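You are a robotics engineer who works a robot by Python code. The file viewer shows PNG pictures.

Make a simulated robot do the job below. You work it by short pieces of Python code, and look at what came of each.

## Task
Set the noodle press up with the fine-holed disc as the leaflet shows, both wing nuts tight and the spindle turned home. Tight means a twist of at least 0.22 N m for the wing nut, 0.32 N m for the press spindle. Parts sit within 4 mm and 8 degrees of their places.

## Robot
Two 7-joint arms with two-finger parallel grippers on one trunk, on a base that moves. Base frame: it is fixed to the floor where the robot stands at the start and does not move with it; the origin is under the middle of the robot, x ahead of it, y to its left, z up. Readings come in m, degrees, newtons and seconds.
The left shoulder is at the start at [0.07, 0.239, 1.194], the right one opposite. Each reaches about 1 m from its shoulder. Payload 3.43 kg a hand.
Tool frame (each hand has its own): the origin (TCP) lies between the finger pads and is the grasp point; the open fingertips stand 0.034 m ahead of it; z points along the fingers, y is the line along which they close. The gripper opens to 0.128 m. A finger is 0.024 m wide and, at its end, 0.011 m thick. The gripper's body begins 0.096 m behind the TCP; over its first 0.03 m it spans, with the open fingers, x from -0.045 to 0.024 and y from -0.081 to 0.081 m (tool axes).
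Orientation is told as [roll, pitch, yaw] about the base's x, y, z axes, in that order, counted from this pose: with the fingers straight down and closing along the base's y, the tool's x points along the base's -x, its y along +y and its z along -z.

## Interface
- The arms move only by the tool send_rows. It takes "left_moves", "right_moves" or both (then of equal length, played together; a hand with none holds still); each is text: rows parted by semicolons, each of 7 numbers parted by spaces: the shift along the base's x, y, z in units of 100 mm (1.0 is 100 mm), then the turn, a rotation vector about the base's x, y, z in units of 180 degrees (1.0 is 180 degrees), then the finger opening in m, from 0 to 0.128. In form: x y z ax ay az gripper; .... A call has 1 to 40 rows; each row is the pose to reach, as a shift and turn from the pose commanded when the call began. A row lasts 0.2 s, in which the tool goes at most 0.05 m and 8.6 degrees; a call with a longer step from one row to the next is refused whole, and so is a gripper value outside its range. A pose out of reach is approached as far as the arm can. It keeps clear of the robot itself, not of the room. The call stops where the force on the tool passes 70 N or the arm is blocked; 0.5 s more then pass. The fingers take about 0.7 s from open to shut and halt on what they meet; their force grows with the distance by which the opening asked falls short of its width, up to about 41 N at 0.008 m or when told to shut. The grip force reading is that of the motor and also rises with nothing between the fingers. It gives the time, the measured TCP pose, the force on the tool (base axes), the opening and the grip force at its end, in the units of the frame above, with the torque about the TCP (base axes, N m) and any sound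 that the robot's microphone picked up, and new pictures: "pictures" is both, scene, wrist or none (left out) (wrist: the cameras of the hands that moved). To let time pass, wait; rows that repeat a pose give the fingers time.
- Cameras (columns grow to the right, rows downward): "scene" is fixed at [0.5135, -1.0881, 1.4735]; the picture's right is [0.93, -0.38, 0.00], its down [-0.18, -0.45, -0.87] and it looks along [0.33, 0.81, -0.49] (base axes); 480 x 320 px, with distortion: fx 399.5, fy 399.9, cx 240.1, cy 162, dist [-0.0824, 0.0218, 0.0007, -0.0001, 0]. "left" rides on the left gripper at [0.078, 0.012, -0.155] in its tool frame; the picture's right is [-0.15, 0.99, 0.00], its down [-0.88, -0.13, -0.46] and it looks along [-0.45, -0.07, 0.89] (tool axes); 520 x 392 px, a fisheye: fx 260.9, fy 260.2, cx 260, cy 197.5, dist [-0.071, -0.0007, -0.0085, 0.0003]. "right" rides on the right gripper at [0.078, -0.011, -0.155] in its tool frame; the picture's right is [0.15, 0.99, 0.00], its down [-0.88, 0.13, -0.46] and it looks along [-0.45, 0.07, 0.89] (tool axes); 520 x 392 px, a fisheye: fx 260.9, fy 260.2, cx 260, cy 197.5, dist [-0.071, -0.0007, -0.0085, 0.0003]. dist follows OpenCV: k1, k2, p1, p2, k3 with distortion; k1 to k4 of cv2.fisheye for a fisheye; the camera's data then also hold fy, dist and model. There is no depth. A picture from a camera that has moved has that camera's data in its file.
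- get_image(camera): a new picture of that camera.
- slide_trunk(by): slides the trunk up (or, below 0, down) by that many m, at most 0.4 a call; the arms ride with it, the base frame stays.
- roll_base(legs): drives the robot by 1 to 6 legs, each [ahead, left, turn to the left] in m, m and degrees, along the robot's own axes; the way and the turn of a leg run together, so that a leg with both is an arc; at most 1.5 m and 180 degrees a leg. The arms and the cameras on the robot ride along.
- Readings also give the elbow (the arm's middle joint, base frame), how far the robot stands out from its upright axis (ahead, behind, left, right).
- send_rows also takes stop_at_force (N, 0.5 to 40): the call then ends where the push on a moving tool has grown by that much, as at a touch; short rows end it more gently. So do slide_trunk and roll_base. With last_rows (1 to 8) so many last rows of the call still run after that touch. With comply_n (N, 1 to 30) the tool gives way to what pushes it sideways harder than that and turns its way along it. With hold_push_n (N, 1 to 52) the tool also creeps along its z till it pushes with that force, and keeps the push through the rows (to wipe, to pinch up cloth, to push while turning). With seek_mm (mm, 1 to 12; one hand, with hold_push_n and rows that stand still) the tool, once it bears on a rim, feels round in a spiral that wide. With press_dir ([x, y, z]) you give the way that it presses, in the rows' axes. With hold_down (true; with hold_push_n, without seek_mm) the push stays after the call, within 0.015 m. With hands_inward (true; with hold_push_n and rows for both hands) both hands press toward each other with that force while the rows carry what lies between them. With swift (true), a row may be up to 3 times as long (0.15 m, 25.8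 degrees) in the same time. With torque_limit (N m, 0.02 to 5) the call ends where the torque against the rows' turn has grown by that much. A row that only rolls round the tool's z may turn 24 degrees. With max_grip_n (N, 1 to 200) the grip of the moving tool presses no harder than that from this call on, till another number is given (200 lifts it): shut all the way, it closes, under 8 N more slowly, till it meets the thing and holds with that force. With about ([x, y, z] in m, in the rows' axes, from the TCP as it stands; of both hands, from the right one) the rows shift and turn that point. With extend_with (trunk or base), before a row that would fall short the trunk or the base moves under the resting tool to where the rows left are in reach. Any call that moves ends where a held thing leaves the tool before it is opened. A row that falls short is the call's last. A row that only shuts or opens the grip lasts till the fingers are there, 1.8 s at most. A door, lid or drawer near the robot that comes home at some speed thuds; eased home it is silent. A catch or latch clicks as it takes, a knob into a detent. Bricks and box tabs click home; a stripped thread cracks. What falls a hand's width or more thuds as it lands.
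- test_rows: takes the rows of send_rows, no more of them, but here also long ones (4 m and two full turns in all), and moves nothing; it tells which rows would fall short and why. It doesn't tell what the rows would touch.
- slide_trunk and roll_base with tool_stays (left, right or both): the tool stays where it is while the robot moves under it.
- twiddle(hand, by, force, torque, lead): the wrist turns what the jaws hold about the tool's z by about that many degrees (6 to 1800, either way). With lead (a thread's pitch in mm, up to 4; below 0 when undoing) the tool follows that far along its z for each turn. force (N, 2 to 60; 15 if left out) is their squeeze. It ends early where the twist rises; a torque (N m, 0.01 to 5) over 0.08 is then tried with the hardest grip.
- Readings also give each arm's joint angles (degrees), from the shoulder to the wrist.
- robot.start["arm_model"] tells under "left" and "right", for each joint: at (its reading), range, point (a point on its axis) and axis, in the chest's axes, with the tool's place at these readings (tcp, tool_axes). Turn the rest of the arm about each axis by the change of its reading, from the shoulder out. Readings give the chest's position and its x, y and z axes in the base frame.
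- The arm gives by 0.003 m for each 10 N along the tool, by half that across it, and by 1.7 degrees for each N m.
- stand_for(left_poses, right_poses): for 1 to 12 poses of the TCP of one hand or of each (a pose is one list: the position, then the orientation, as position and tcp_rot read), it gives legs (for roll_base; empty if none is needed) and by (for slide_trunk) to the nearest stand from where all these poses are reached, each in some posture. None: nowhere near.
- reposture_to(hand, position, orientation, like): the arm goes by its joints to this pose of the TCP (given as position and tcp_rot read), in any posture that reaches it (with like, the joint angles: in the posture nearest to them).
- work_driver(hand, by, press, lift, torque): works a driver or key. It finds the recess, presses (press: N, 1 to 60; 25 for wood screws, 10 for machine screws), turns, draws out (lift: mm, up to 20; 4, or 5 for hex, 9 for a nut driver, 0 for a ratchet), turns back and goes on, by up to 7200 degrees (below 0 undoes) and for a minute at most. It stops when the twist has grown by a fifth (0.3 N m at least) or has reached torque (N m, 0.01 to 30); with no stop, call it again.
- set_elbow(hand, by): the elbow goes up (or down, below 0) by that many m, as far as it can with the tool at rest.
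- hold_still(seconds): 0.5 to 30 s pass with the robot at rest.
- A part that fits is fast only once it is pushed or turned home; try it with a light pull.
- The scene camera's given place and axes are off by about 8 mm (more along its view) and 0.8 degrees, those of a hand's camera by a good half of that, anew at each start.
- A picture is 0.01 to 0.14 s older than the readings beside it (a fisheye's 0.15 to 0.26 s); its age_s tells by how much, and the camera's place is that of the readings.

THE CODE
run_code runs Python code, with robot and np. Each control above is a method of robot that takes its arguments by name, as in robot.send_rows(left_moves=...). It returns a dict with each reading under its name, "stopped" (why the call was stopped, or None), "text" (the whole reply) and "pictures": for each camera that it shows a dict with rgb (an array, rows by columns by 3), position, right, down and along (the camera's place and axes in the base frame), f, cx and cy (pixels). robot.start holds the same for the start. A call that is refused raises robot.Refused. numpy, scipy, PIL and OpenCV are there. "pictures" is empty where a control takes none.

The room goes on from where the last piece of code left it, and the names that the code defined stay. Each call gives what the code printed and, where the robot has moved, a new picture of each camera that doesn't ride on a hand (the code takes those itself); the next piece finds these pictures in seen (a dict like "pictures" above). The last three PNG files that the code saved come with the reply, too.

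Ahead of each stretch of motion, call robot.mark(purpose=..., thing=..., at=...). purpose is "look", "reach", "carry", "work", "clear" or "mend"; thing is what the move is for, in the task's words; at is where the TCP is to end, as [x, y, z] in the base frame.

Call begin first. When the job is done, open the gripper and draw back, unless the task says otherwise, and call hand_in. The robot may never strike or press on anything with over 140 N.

Request:
begin()

```text
The code runs in /workdir/runs/start0.
time_s: 0.0
left_position: [0.6623, -0.0451, 1.1753]
left_tcp_rot: [0.0, 0.0, -0.1]
left_wrist_force: [0.1, 0.1, -0.5]
left_moment: [0.02, -0.02, -0.02]
left_opening: 0.128
left_grasp_force: 0.1
left_joint angles: [106.3, 3.1, -81.4, 63.1, -79.4, 105.4, -117.3]
left_elbow: [0.4822, 0.2313, 1.3193]
right_position: [0.4249, -0.4486, 1.1651]
right_tcp_rot: [0.0, 0.1, 0.0]
right_wrist_force: [-0.6, -0.4, 0.7]
right_moment: [-0.02, 0.03, -0.01]
right_opening: 0.1279
right_grasp_force: 0.0
right_joint angles: [-6.7, 118.2, 20.6, 118.1, -59.6, 87.3, -145.8]
right_elbow: [0.1245, -0.6135, 1.4004]
trunk travel left (down, up): [-0.674, 0.266]
robot x, y, heading: [-0.0002, -0.0002, 0.0]
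stands out: [0.715, 0.299, 0.306, 0.702]
chest position: [0.0047, -0.0026, 1.1936]
chest axes: [[1.0, 0.0, -0.0037], [0.0, 1.0, 0.002], [0.0037, -0.002, 1.0]]
at 0 s; pictures: scene
```

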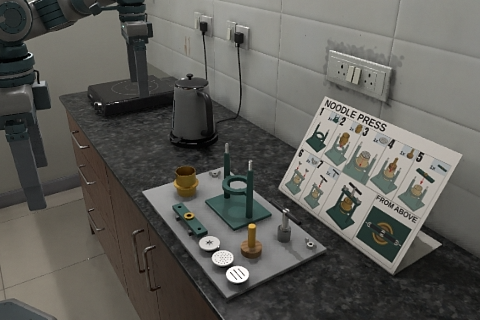

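```python
from PIL import Image
import cv2
print(robot.start.keys())
def save(p,name,s=2):
    im=Image.fromarray(np.array(p['rgb']).astype(np.uint8))
    im=im.resize((im.width*s,im.height*s),Image.LANCZOS); im.save(name)
P={}
for c in ['scene','left','right']:
    r=robot.get_image(camera=c)
    p=r['pictures'][c]; P[c]=p
    print({k:v for k,v in p.items() if k!='rgb'})
    save(p,c+'.png',3 if c=='scene' else 2)
print(robot.start['arm_model'])
```

```text
dict_keys(['stopped', 'text', 'time_s', 'left_position', 'left_tcp_rot', 'left_wrist_force', 'left_moment', 'left_opening', 'left_grasp_force', 'left_joint angles', 'left_elbow', 'right_position', 'right_tcp_rot', 'right_wrist_force', 'right_moment', 'right_opening', 'right_grasp_force', 'right_joint angles', 'right_elbow', 'trunk travel left (down, up)', 'robot x, y, heading', 'stands out', 'chest position', 'chest axes', 'pictures', 'arm_model'])
{'position': array([ 0.5135, -1.0881,  1.4735]), 'right': array([ 0.9256, -0.3786,  0.    ]), 'down': array([-0.1841, -0.4501, -0.8738]), 'along': array([ 0.3308,  0.8087, -0.4863]), 'f': 399.5, 'cx': 240.1, 'cy': 162.0, 'fy': 399.9, 'dist': array([-0.0824,  0.0218,  0.0007, -0.0001,  0.    ]), 'model': 'radial', 'age_s': 0.019}
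{'position': array([ 0.5838, -0.0333,  1.3305]), 'right': array([0.1476, 0.989 , 0.0013]), 'down': array([ 0.8813, -0.1322,  0.4536]), 'along': array([ 0.4487, -0.0658, -0.8912]), 'f': 260.9, 'cx': 260.0, 'cy': 197.5, 'fy': 260.2, 'dist': array([-0.071 , -0.0007, -0.0085,  0.0003]), 'model': 'fisheye', 'age_s': 0.181}
{'position': array([ 0.3478, -0.4595,  1.3191]), 'right': array([-1.464e-01,  9.892e-01,  2.000e-04]), 'down': array([0.8807, 0.1302, 0.4555]), 'along': array([ 0.4506,  0.0668, -0.8902]), 'f': 260.9, 'cx': 260.0, 'cy': 197.5, 'fy': 260.2, 'dist': array([-0.071 , -0.0007, -0.0085,  0.0003]), 'model': 'fisheye', 'age_s': 0.169}
{'left': {'at': [106.29, 3.09, -81.44, 63.09, -79.44, 105.41, -117.34], 'range': [[-66.0, 170.0], [-23.0, 147.0], [-147.0, 147.0], [2.0, 144.0], [-164.0, 164.0], [-115.0, 115.0], [-172.0, 172.0]], 'point': [[0.0656, 0.1656, 0.0003], [0.0656, 0.2418, 0.0001], [0.1887, 0.2488, 0.0366], [0.4761, 0.2329, 0.1268], [0.5513, 0.1569, 0.1619], [0.6523, -0.0389, 0.2239], [0.6526, -0.0391, 0.1689]], 'axis': [[0.0, -1.0, 0.002], [-0.2841, 0.0019, 0.9588], [-0.9574, -0.0545, -0.2835], [0.2886, -0.1505, -0.9455], [-0.4411, 0.8556, -0.2708], [0.8883, 0.4593, 0.0042], [-0.0062, 0.0028, 1.0]], 'slides': [False, False, False, False, False, False, False], 'tcp': [0.6538, -0.0396, -0.0121], 'tool_axes': [[-1.0, -0.0001, -0.0062], [-0.0001, 1.0, -0.0028], [0.0062, -0.0028, -1.0]]}, 'right': {'at': [-6.68, 118.21, 20.57, 118.08, -59.57, 87.27, -145.82], 'range': [[-66.0, 170.0], [-23.0, 147.0], [-147.0, 147.0], [2.0, 144.0], [-164.0, 164.0], [-115.0, 115.0], [-172.0, 172.0]], 'point': [[0.0656, -0.161, 0.0009], [0.0656, -0.2371, 0.0011], [0.0725, -0.3502, 0.0617], [0.1199, -0.6088, 0.2096], [0.2253, -0.5711, 0.2216], [0.4145, -0.4427, 0.2115], [0.4149, -0.4428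, 0.1565]], 'axis': [[0.0, -1.0, 0.002], [-0.9936, 0.0002, 0.1126], [0.0532, -0.8803, 0.4714], [-0.2561, 0.4443, 0.8585], [0.8265, 0.5612, -0.0439], [-0.562, 0.8271, -0.0057], [0.0063, -0.0027, -1.0]], 'slides': [False, False, False, False, False, False, False], 'tcp': [0.416, -0.4433, -0.0245], 'tool_axes': [[-1.0, -0.0002, -0.0063], [-0.0002, 1.0, -0.0027], [0.0063, -0.0027, -1.0]]}}
at 0 s; pictures: scene.png, left.png, right.png
```

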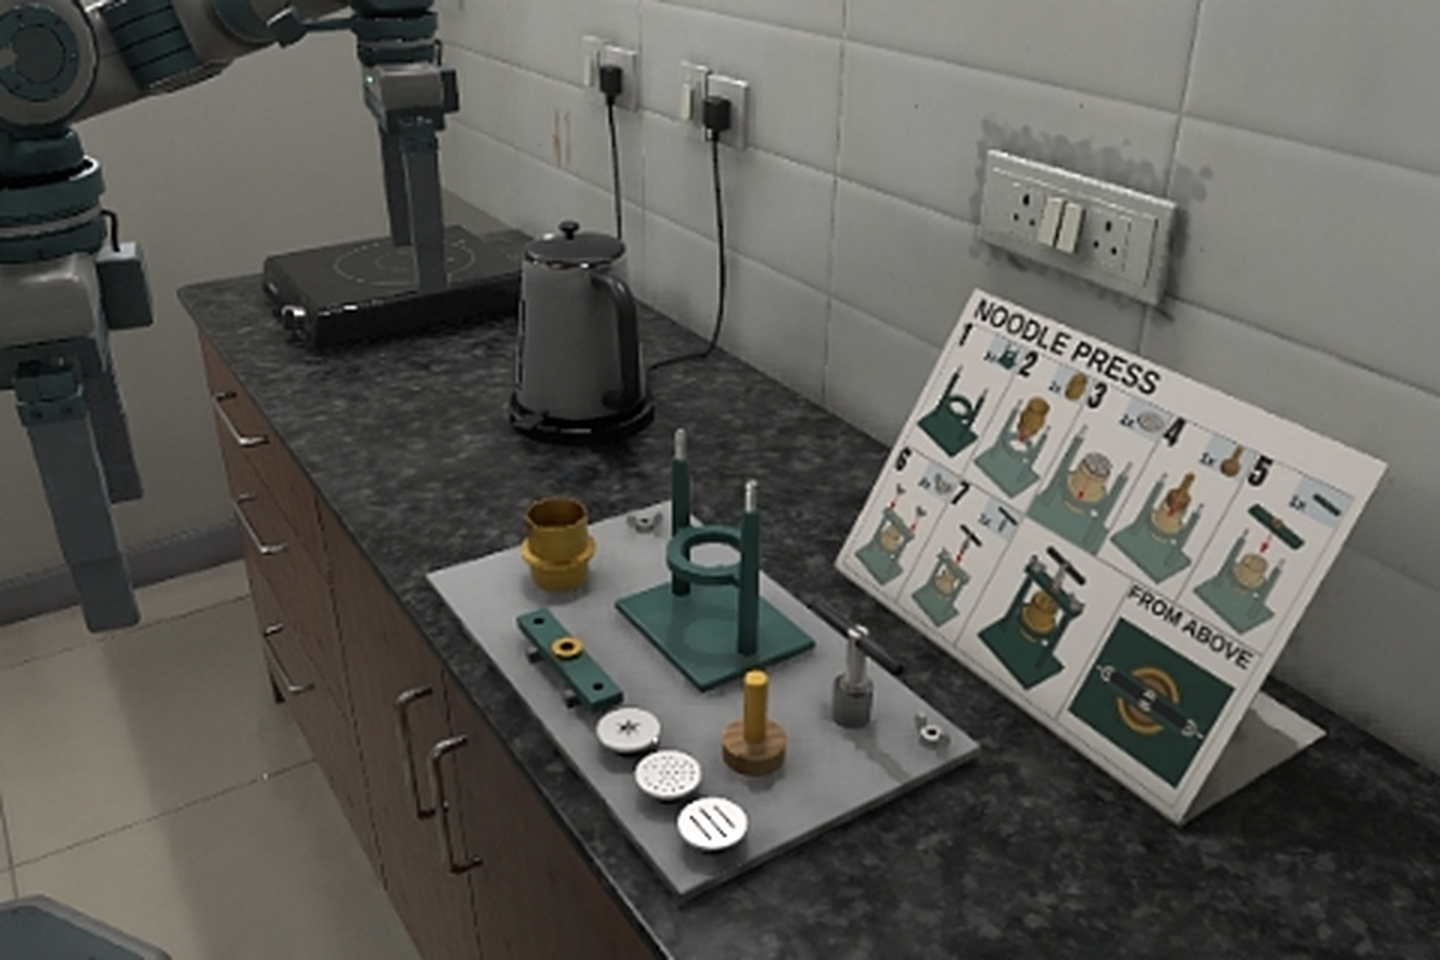

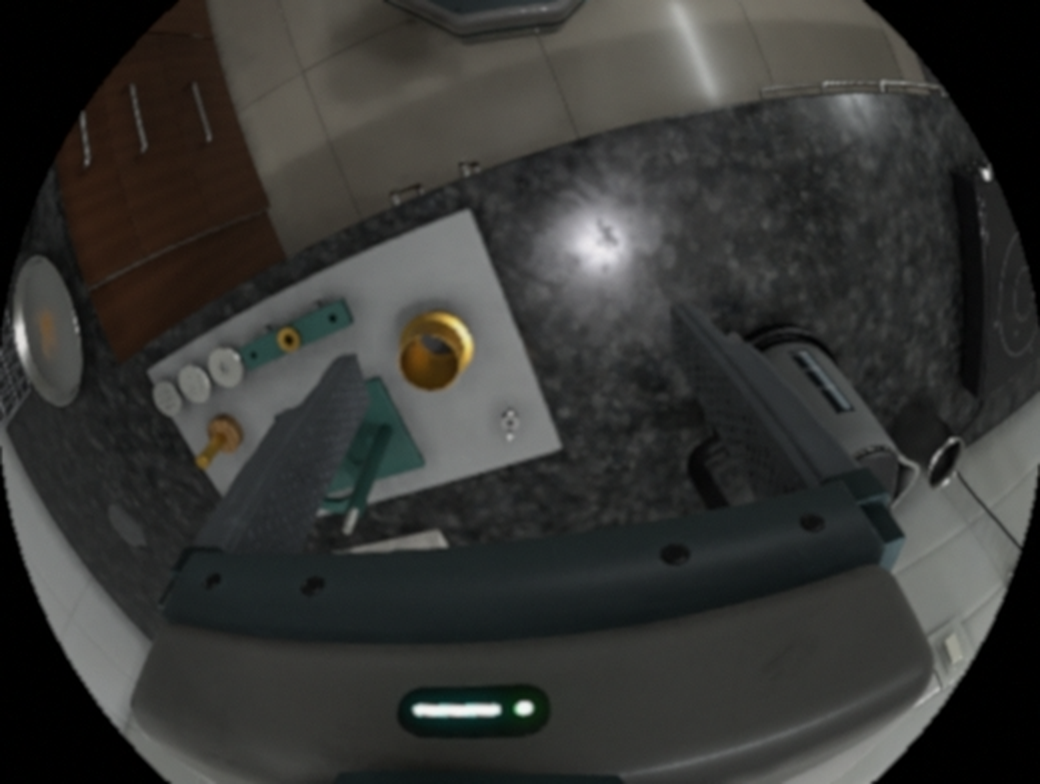

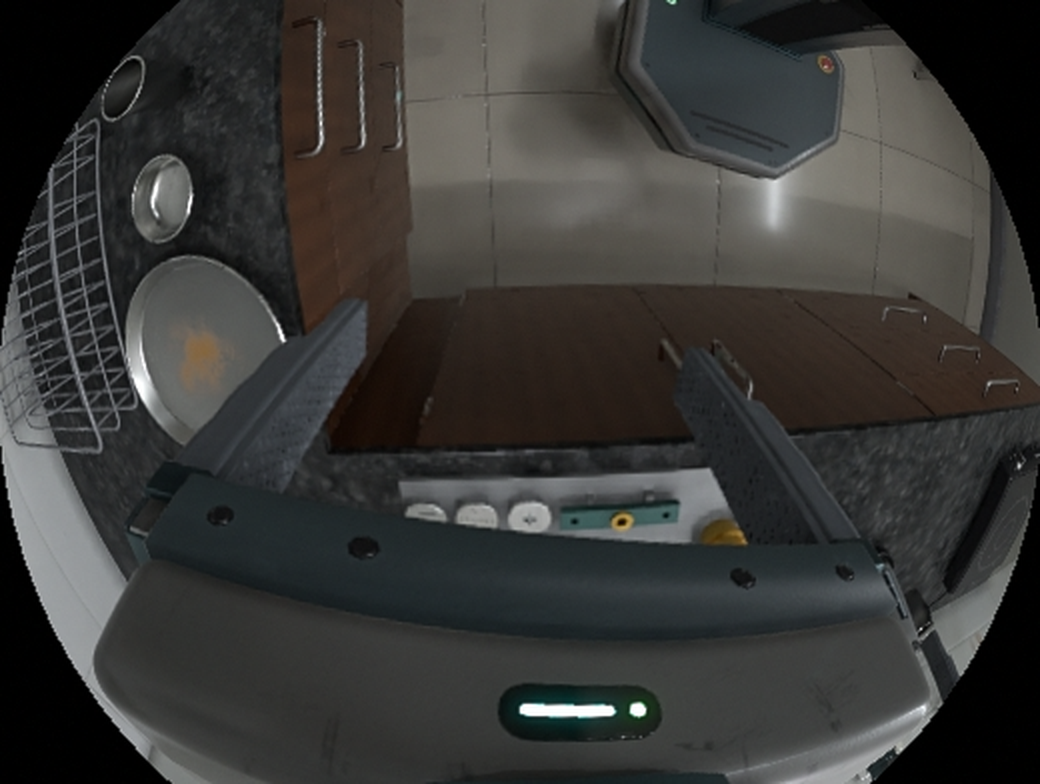

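```python
def avg(c,n=6):
    ims=[]
    for i in range(n):
        p=robot.get_image(camera=c)['pictures'][c]; ims.append(np.array(p['rgb']).astype(float))
    p=dict(p); p['rgb']=np.mean(ims,0); p['sd']=np.std(ims,0).mean()
    return p
def crop(p,box,name,s=6,grid=None,gamma=1.0):
    a=np.clip(np.array(p['rgb']).astype(float),0,255)
    a=255*(a/255)**gamma
    x0,y0,x1,y1=box
    im=cv2.resize(a[y0:y1,x0:x1].astype(np.float32),None,fx=s,fy=s,interpolation=cv2.INTER_CUBIC)
    im=np.ascontiguousarray(np.clip(im,0,255).astype(np.uint8))
    if grid:
        for x in range((x0//grid+1)*grid,x1,grid):
            X=int((x-x0+0.5)*s); cv2.line(im,(X,0),(X,8),(255,0,0),1); cv2.putText(im,str(x),(X-12,20),0,0.4,(255,60,60),1)
            for y in range((y0//grid+1)*grid,y1,grid):
                Y=int((y-y0+0.5)*s); cv2.circle(im,(X,Y),1,(255,0,0),-1)
        for y in range((y0//grid+1)*grid,y1,grid):
            Y=int((y-y0+0.5)*s); cv2.line(im,(0,Y),(8,Y),(255,0,0),1); cv2.putText(im,str(y),(10,Y+4),0,0.4,(255,60,60),1)
    Image.fromarray(im).save(name)
S0=avg('scene',10); print(S0['sd'])
L0=avg('left',6);R0=avg('right',6)
crop(S0,(270,90,470,280),'a.png',6)
crop(S0,(135,135,335,305),'b.png',7,10)
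# rectified leaflet
src=np.float32([[325.5,96],[462,154.5],[393,274],[278,188.5]])
dst=np.float32([[0,0],[1400,0],[1400,1000],[0,1000]])
H=cv2.getPerspectiveTransform(src,dst)
Image.fromarray(np.clip(cv2.warpPerspective(S0['rgb'].astype(np.float32),H,(1400,1000),flags=cv2.INTER_LANCZOS4)*1.3,0,255).astype(np.uint8)).save('c.png')
```

```text
0.7517673775947967
at 0 s; pictures: a.png, b.png, c.png
```

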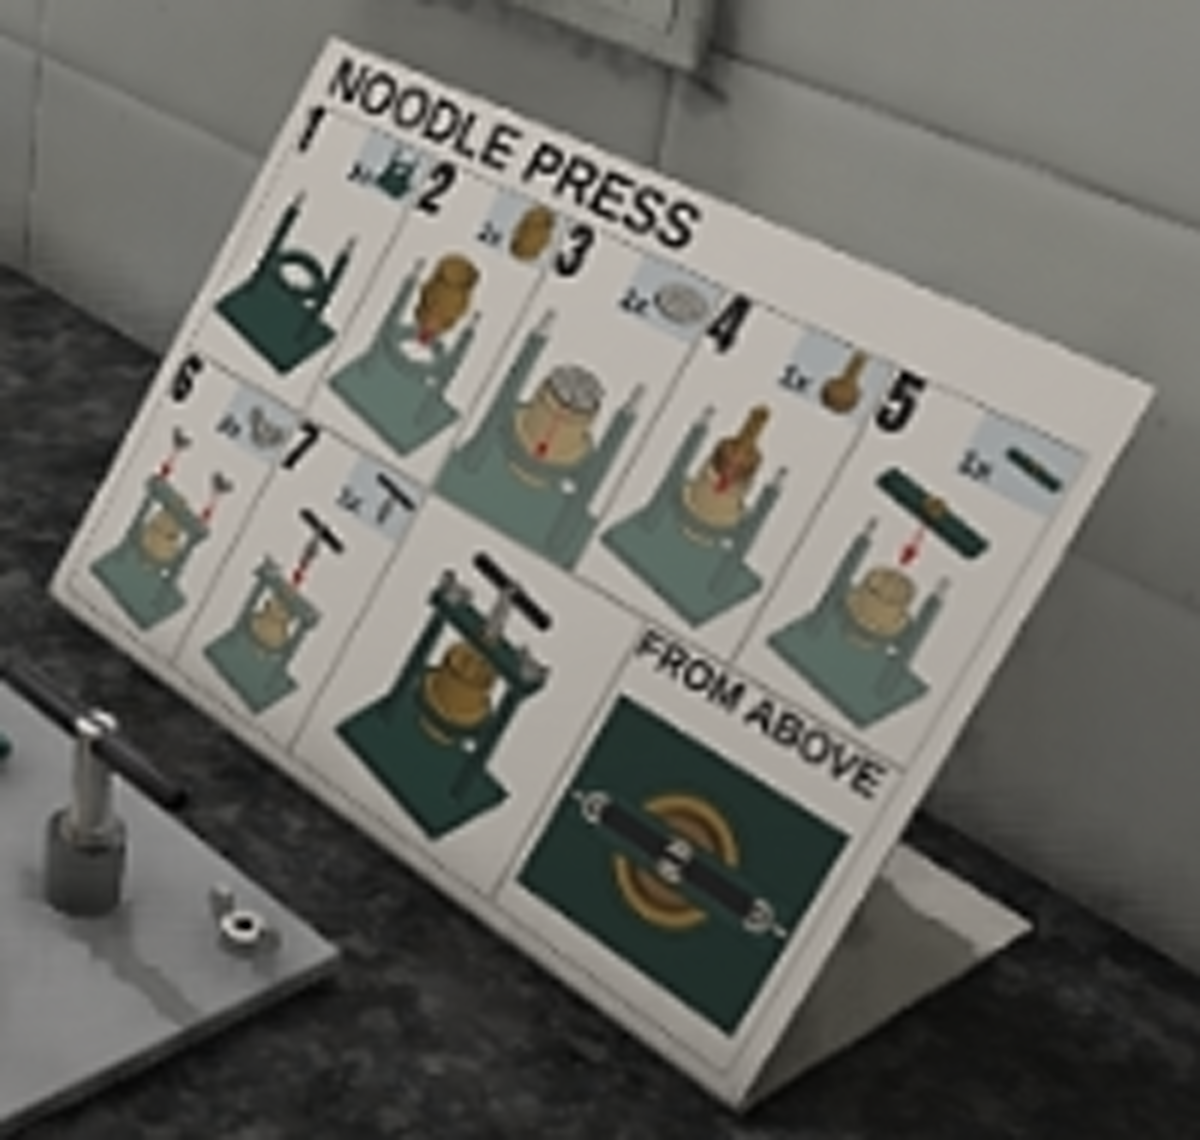

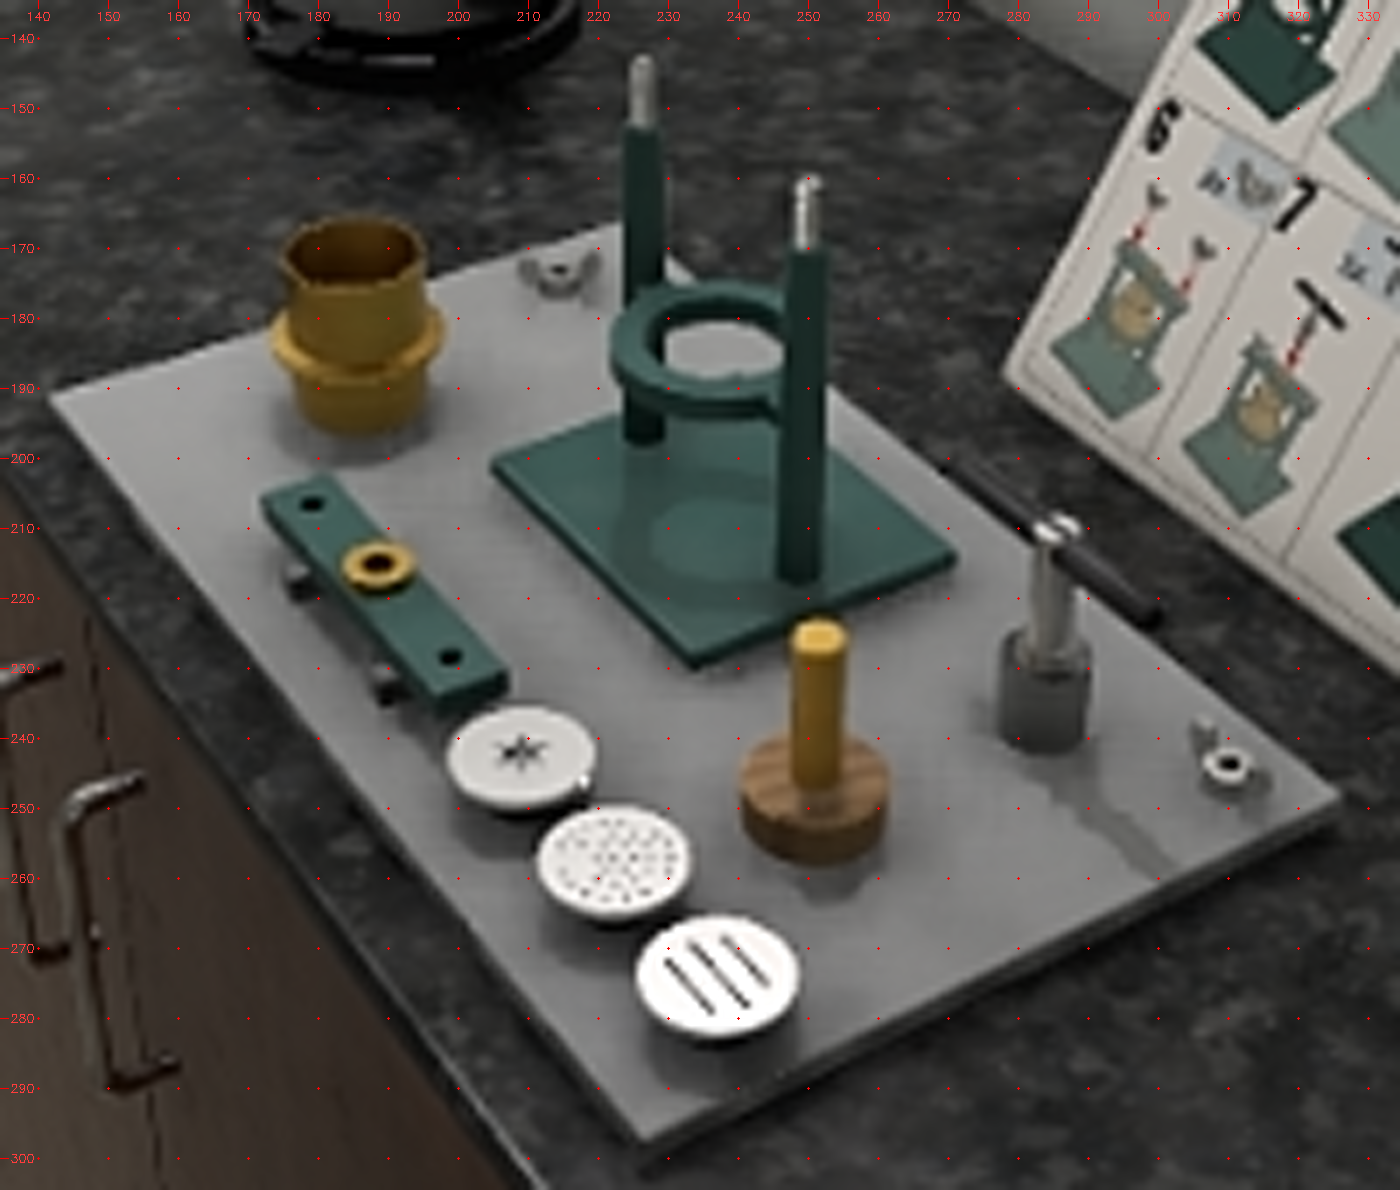

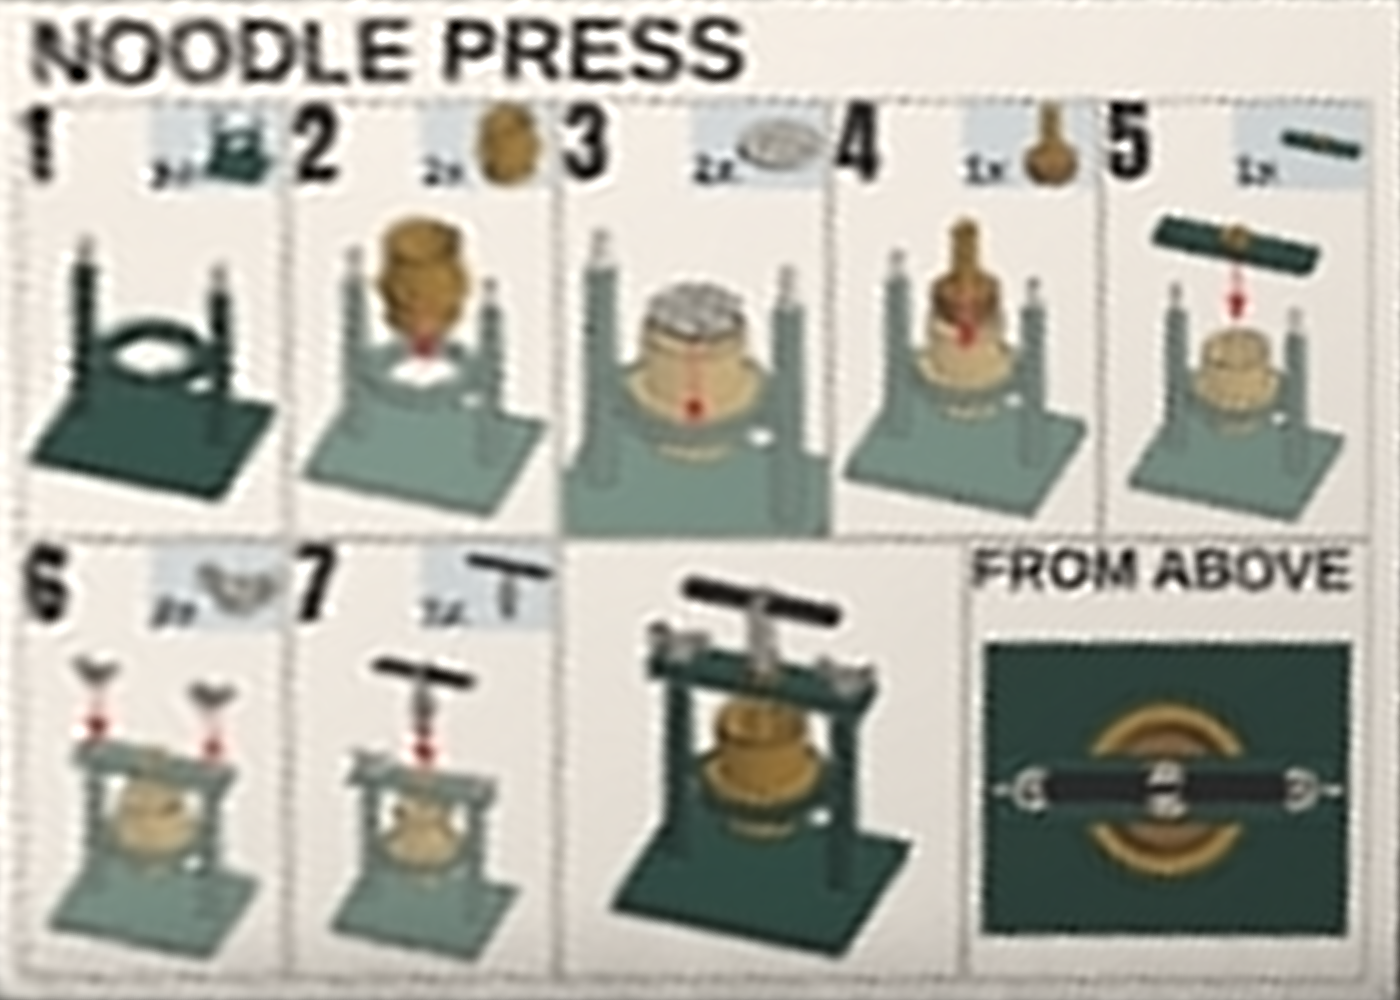

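```python
crop(L0,(60,90,290,280),'a.png',6,10)
crop(R0,(190,220,390,290),'b.png',7,10)
crop(S0,(165,155,225,205),'c.png',18,10,0.7)
```

```text
at 0 s; pictures: a.png, b.png, c.png
```

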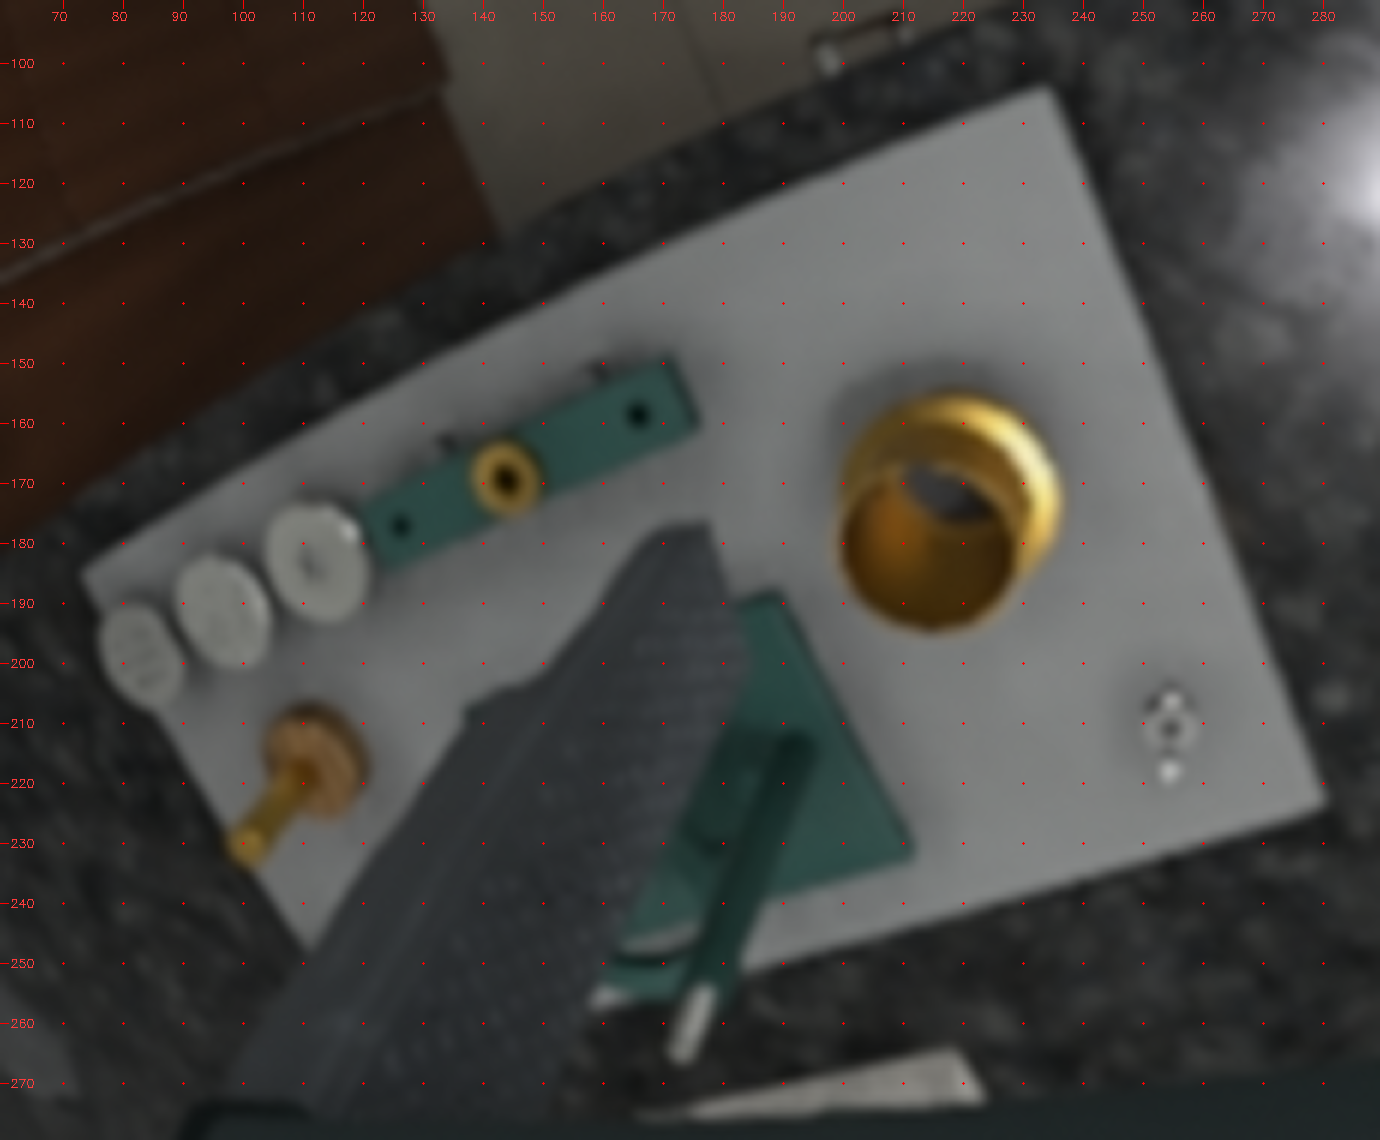

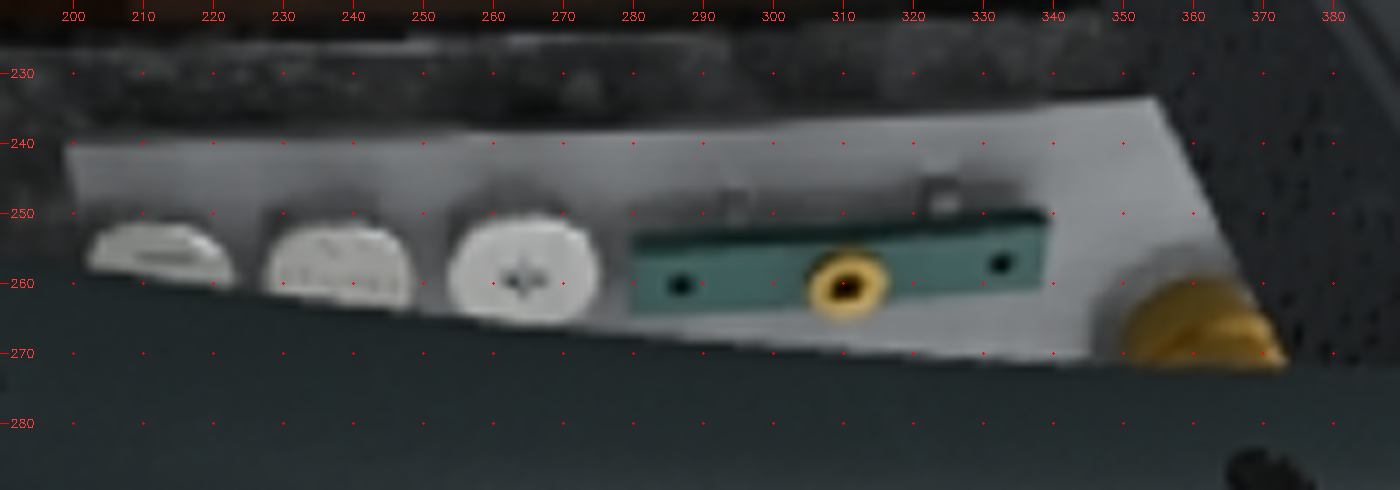

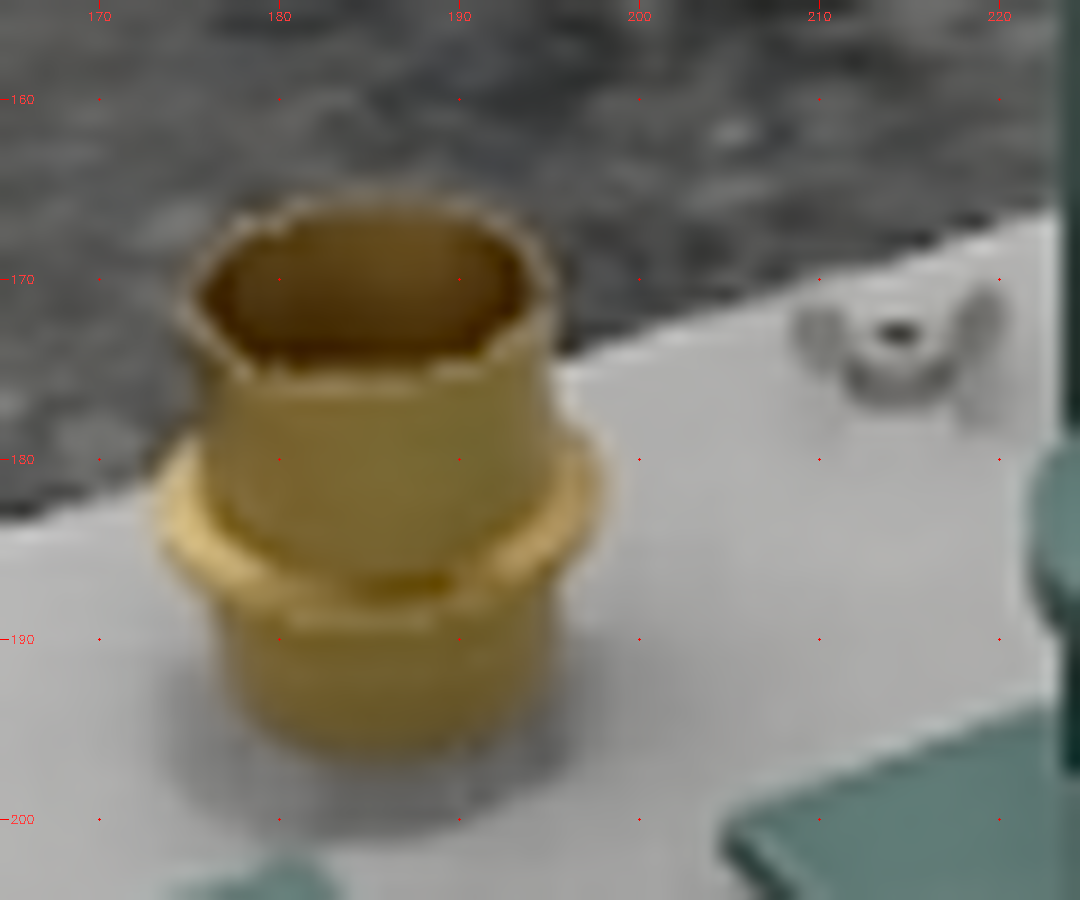

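```python
from scipy.spatial.transform import Rotation as Rot
from scipy.optimize import least_squares
np.set_printoptions(precision=4,suppress=True,linewidth=150)
S0['cam']='scene';L0['cam']='left';R0['cam']='right'
CORR={c:np.zeros(6) for c in ['scene','left','right']}
def pose(p,corr=None):
    c=(corr or CORR)[p['cam']]
    R=np.array([p['right'],p['down'],p['along']]).T
    u,_,v=np.linalg.svd(R);R=u@v
    return np.array(p['position'])+R@c[:3], R@Rot.from_rotvec(c[3:]).as_matrix()
def proj(p,X,corr=None):
    t,R=pose(p,corr); X=np.atleast_2d(X); c=(X-t)@R
    d=p['dist']
    if p['model']=='fisheye':
        r=np.hypot(c[:,0],c[:,1])+1e-12; th=np.arctan2(r,c[:,2])
        td=th*(1+d[0]*th**2+d[1]*th**4+d[2]*th**6+d[3]*th**8)
        x=c[:,0]/r*td;y=c[:,1]/r*td
    else:
        a=c[:,0]/c[:,2];b=c[:,1]/c[:,2];r2=a*a+b*b
        k=1+d[0]*r2+d[1]*r2**2+d[4]*r2**3
        x=a*k+2*d[2]*a*b+d[3]*(r2+2*a*a);y=b*k+d[2]*(r2+2*b*b)+2*d[3]*a*b
    return np.c_[x*p['f']+p['cx'],y*p['fy']+p['cy']]
def ray(p,uv):
    K=np.array([[p['f'],0,p['cx']],[0,p['fy'],p['cy']],[0,0,1.]])
    pt=np.array(uv,float).reshape(1,1,2)
    if p['model']=='fisheye': n=cv2.fisheye.undistortPoints(pt,K,np.array(p['dist'],float))
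    else: n=cv2.undistortPoints(pt,K,np.array(p['dist'],float))
    t,R=pose(p); d=R@np.r_[n.ravel(),1]; return t,d/np.linalg.norm(d)
def onz(p,uv,z):
    t,d=ray(p,uv); return t+d*(z-t[2])/d[2]
def tri(obs):
    A=np.zeros((3,3));b=np.zeros(3)
    for p,uv in obs:
        t,d=ray(p,uv);M=np.eye(3)-np.outer(d,d);A+=M;b+=M@t
    return np.linalg.solve(A,b)
OBS={'trayNL':[(S0,(141.5,191.2)),(L0,(234.5,103.3)),(R0,(354.8,233.3))],
'trayNR':[(S0,(226.8,297.5)),(L0,(72.8,185.2)),(R0,(198.7,240.2))],
'barL':[(S0,(179.1,206.4)),(L0,(165.7,158.5)),(R0,(332.5,257.2))],
'barR':[(S0,(198.8,228.4)),(L0,(126.2,177)),(R0,(286.8,260.2))],
'barC':[(S0,(188.6,215)),(L0,(143.8,169.5)),(R0,(310.5,260.5))],
'star':[(S0,(209,242)),(L0,(111.7,183.8)),(R0,(264.3,259.4))],
'fine':[(S0,(222.3,257.2)),(L0,(96.1,191.8))],
'studL':[(S0,(226.3,143)),(L0,(173,265))],
'plTop':[(S0,(251.6,225.3)),(L0,(100.5,230.6))],
'nutL':[(S0,(214.3,173)),(L0,(254.5,211))],
'barrelTop':[(S0,(185.2,170.8)),(L0,(214.2,180.8))],
'plateNL':[(S0,(204.6,200.6)),(L0,(189,188.3))]}
PT={}
def bundle(verbose=True):
    names=[n for n in OBS if len(OBS[n])>1]
    cams=['scene','left','right']
    x0=np.r_[np.concatenate([CORR[c] for c in cams]),np.concatenate([tri(OBS[n]) for n in names])]
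    def f(x):
        corr={c:x[6*i:6*i+6] for i,c in enumerate(cams)}
        r=[corr['scene'][:3]/[.006,.006,.01],corr['scene'][3:]/np.radians(.6)]
        for c in cams[1:]: r+=[corr[c][:3]/.003,corr[c][3:]/np.radians(.35)]
        for i,n in enumerate(names):
            X=x[18+3*i:21+3*i]
            for p,uv in OBS[n]: r.append((proj(p,X,corr)[0]-uv)/0.4)
        for g in EXTRA: r.append(g(corr,{n:x[18+3*i:21+3*i] for i,n in enumerate(names)}))
        return np.concatenate(r)
    s=least_squares(f,x0,x_scale=0.01,loss='soft_l1',f_scale=2.)
    cov=np.linalg.inv(s.jac.T@s.jac);sd=np.sqrt(np.diag(cov))
    for i,c in enumerate(cams): CORR[c]=s.x[6*i:6*i+6]; print(c,CORR[c][:3]*1000,np.degrees(CORR[c][3:]))
    for i,n in enumerate(names):
        PT[n]=s.x[18+3*i:21+3*i]
        if verbose: print(n,PT[n],np.round(sd[18+3*i:21+3*i]*1000,1),[round(float(np.linalg.norm(proj(p,PT[n])[0]-uv)),1) for p,uv in OBS[n]])
EXTRA=[]
bundle()
```

```text
scene [ 0.8296 -1.5134 13.7692] [ 0.5421  0.3648 -0.2248]
left [ 0.6012 -0.1467  3.5939] [-0.0593 -0.1869  0.4602]
right [-1.0407 -0.5255 -4.5345] [ 0.0216  0.4582 -0.3933]
trayNL [ 0.629  -0.0864  0.8507] [3.6 3.5 6.5] [0.3, 0.8, 35.4]
trayNR [ 0.7153 -0.5429  0.8492] [3.9 4.4 5.9] [0.1, 0.3, 0.3]
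barL [ 0.7012 -0.233   0.8749] [3.7 3.3 5.7] [0.2, 0.4, 0.6]
barR [ 0.7217 -0.3381  0.8738] [3.8 3.5 5.5] [0.1, 0.1, 0.2]
barC [ 0.712  -0.2853  0.88  ] [3.7 3.4 5.5] [0.1, 0.4, 0.5]
star [ 0.7308 -0.3882  0.8683] [3.8 3.7 5.6] [0.2, 0.2, 0.0]
fine [ 0.7416 -0.4466  0.8672] [4.  4.  5.6] [0.1, 0.1]
studL [ 0.8393 -0.2172  1.024 ] [4.3 3.3 4.4] [0.1, 0.1]
plTop [ 0.8159 -0.4336  0.9237] [4.3 4.  5.1] [0.2, 0.2]
nutL [ 0.8489 -0.0851  0.8626] [5.2 3.8 6.5] [0.1, 0.0]
barrelTop [ 0.7468 -0.1374  0.9196] [4.  3.3 5.6] [0.2, 0.1]
plateNL [ 0.778  -0.2092  0.8585] [4.3 3.4 6. ] [0.1, 0.1]
at 0 s; pictures: none, as the robot has not moved
```

```python
OBS['trayNL']=OBS['trayNL'][:2]
bundle()
zt=PT['trayNR'][2]
print('studR',onz(S0,(250,160.3),PT['studL'][2]))
print('trayFR',onz(S0,(326,248.2),zt),'FL',onz(L0,(280.7,223),zt))
zp=PT['plateNL'][2]
for uv in [(233.6,228.3),(271.5,213.5)]: print('plate',onz(S0,uv,zp))
print('plateFL',onz(L0,(212,231.5),zp))
def zat(p,uv,xy):
    t,d=ray(p,uv); s=(np.array(xy[:2])-t[:2])@d[:2]/(d[:2]@d[:2]); return t+s*d
def wid(p,uv1,uv2,X):
    t,d1=ray(p,uv1);t,d2=ray(p,uv2);return np.linalg.norm(d1-d2)*np.linalg.norm(X-t)
print('shoulder',zat(S0,(226.4,152),PT['studL']))
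print('stud d',wid(S0,(224.5,148),(228.3,148),PT['studL']),'post',wid(S0,(223.4,160),(229.6,160),PT['studL']))
B=PT['barrelTop']
print('barrel d',wid(S0,(174.7,171),(195.5,171),B),wid(L0,(199,181),(229.3,181),B),'flange',wid(S0,(173.2,183),(198,181),B-[0,0,.04]),zat(S0,(185.6,181.5),B))
print('disc d',wid(S0,(211.2,257.5),(233.4,257.5),PT['fine']))
print('pl d',wid(S0,(240.2,246),(261.8,246),PT['plTop']-[0,0,.05]),wid(S0,(247.6,230),(255.4,230),PT['plTop']),zat(S0,(251,245.5),PT['plTop']))
print('nutR',onz(S0,(310,243.5),PT['nutL'][2]))
h=onz(S0,(283.3,237.5),zt);print('holder',h,zat(S0,(283.8,228),h),zat(S0,(285.5,210),h),wid(S0,(277,233),(290.3,233),h),wid(S0,(281.7,220),(288,220),h))
print('handle',onz(S0,(270.5,200.5),0.93),onz(S0,(299.3,222),0.93))
```

```text
scene [ 4.2897 -2.2118  3.5505] [ 0.375   0.2723 -0.3713]
left [-0.3074 -0.3516  0.3299] [ 0.0524 -0.0683  0.2659]
right [ 0.2971 -0.7457 -0.5278] [ 0.0889  0.0377 -0.0858]
trayNL [ 0.6262 -0.0866  0.8465] [3.4 3.3 5.9] [0.2, 0.1]
trayNR [ 0.7162 -0.5471  0.8459] [3.8 3.8 5.3] [0.1, 0.1, 0.1]
barL [ 0.7013 -0.2361  0.872 ] [3.5 3.1 5.1] [0.1, 0.1, 0.1]
barR [ 0.722  -0.3417  0.8712] [3.6 3.1 5. ] [0.0, 0.0, 0.1]
barC [ 0.7122 -0.2886  0.8773] [3.5 3.1 5. ] [0.1, 0.2, 0.1]
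star [ 0.7312 -0.3919  0.8656] [3.7 3.3 5.1] [0.2, 0.2, 0.0]
fine [ 0.7423 -0.4508  0.8646] [3.8 3.6 5.1] [0.1, 0.1]
studL [ 0.8404 -0.2187  1.0227] [4.1 3.1 4. ] [0.0, 0.0]
plTop [ 0.8173 -0.4372  0.9216] [4.1 3.6 4.6] [0.2, 0.2]
nutL [ 0.8499 -0.0851  0.8587] [4.8 3.6 5.9] [0.0, 0.0]
barrelTop [ 0.7467 -0.1385  0.9167] [3.7 3.1 5. ] [0.2, 0.1]
plateNL [ 0.7784 -0.2109  0.8551] [4.  3.2 5.4] [0.1, 0.1]
studR [ 0.8598 -0.3266  1.0227]
trayFR [ 0.9868 -0.4942  0.8459] FL [ 0.8963 -0.0344  0.8459]
plate [ 0.8075 -0.3532  0.8551]
plate [ 0.9223 -0.3324  0.8551]
plateFL [ 0.8901 -0.1882  0.8551]
shoulder [ 0.8404 -0.2187  0.9966]
stud d 0.009773393165254284 post 0.015953332803161527
barrel d 0.057576183156532 0.05334405129570469 flange 0.07004661177756433 [ 0.7462 -0.1384  0.8821]
disc d 0.049182913901807804
pl d 0.04953391568550123 0.017396789813305787 [ 0.8176 -0.4373  0.8635]
nutR [ 0.9514 -0.4777  0.8587]
holder [ 0.9113 -0.4209  0.8459] [ 0.9108 -0.4206  0.875 ] [ 0.9113 -0.421   0.928 ] 0.0324068561531798 0.0154100525670282
handle [ 0.8946 -0.3751  0.93  ] [ 0.917  -0.4757  0.93  ]
at 0 s; pictures: none, as the robot has not moved
```

```python
crop(S0,(260,190,330,255),'a.png',16,10,0.7)
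crop(S0,(165,195,255,295),'b.png',11,10,0.7)
crop(S0,(200,135,280,235),'c.png',11,10,0.7)
```

```text
at 0 s; pictures: a.png, b.png, c.png
```

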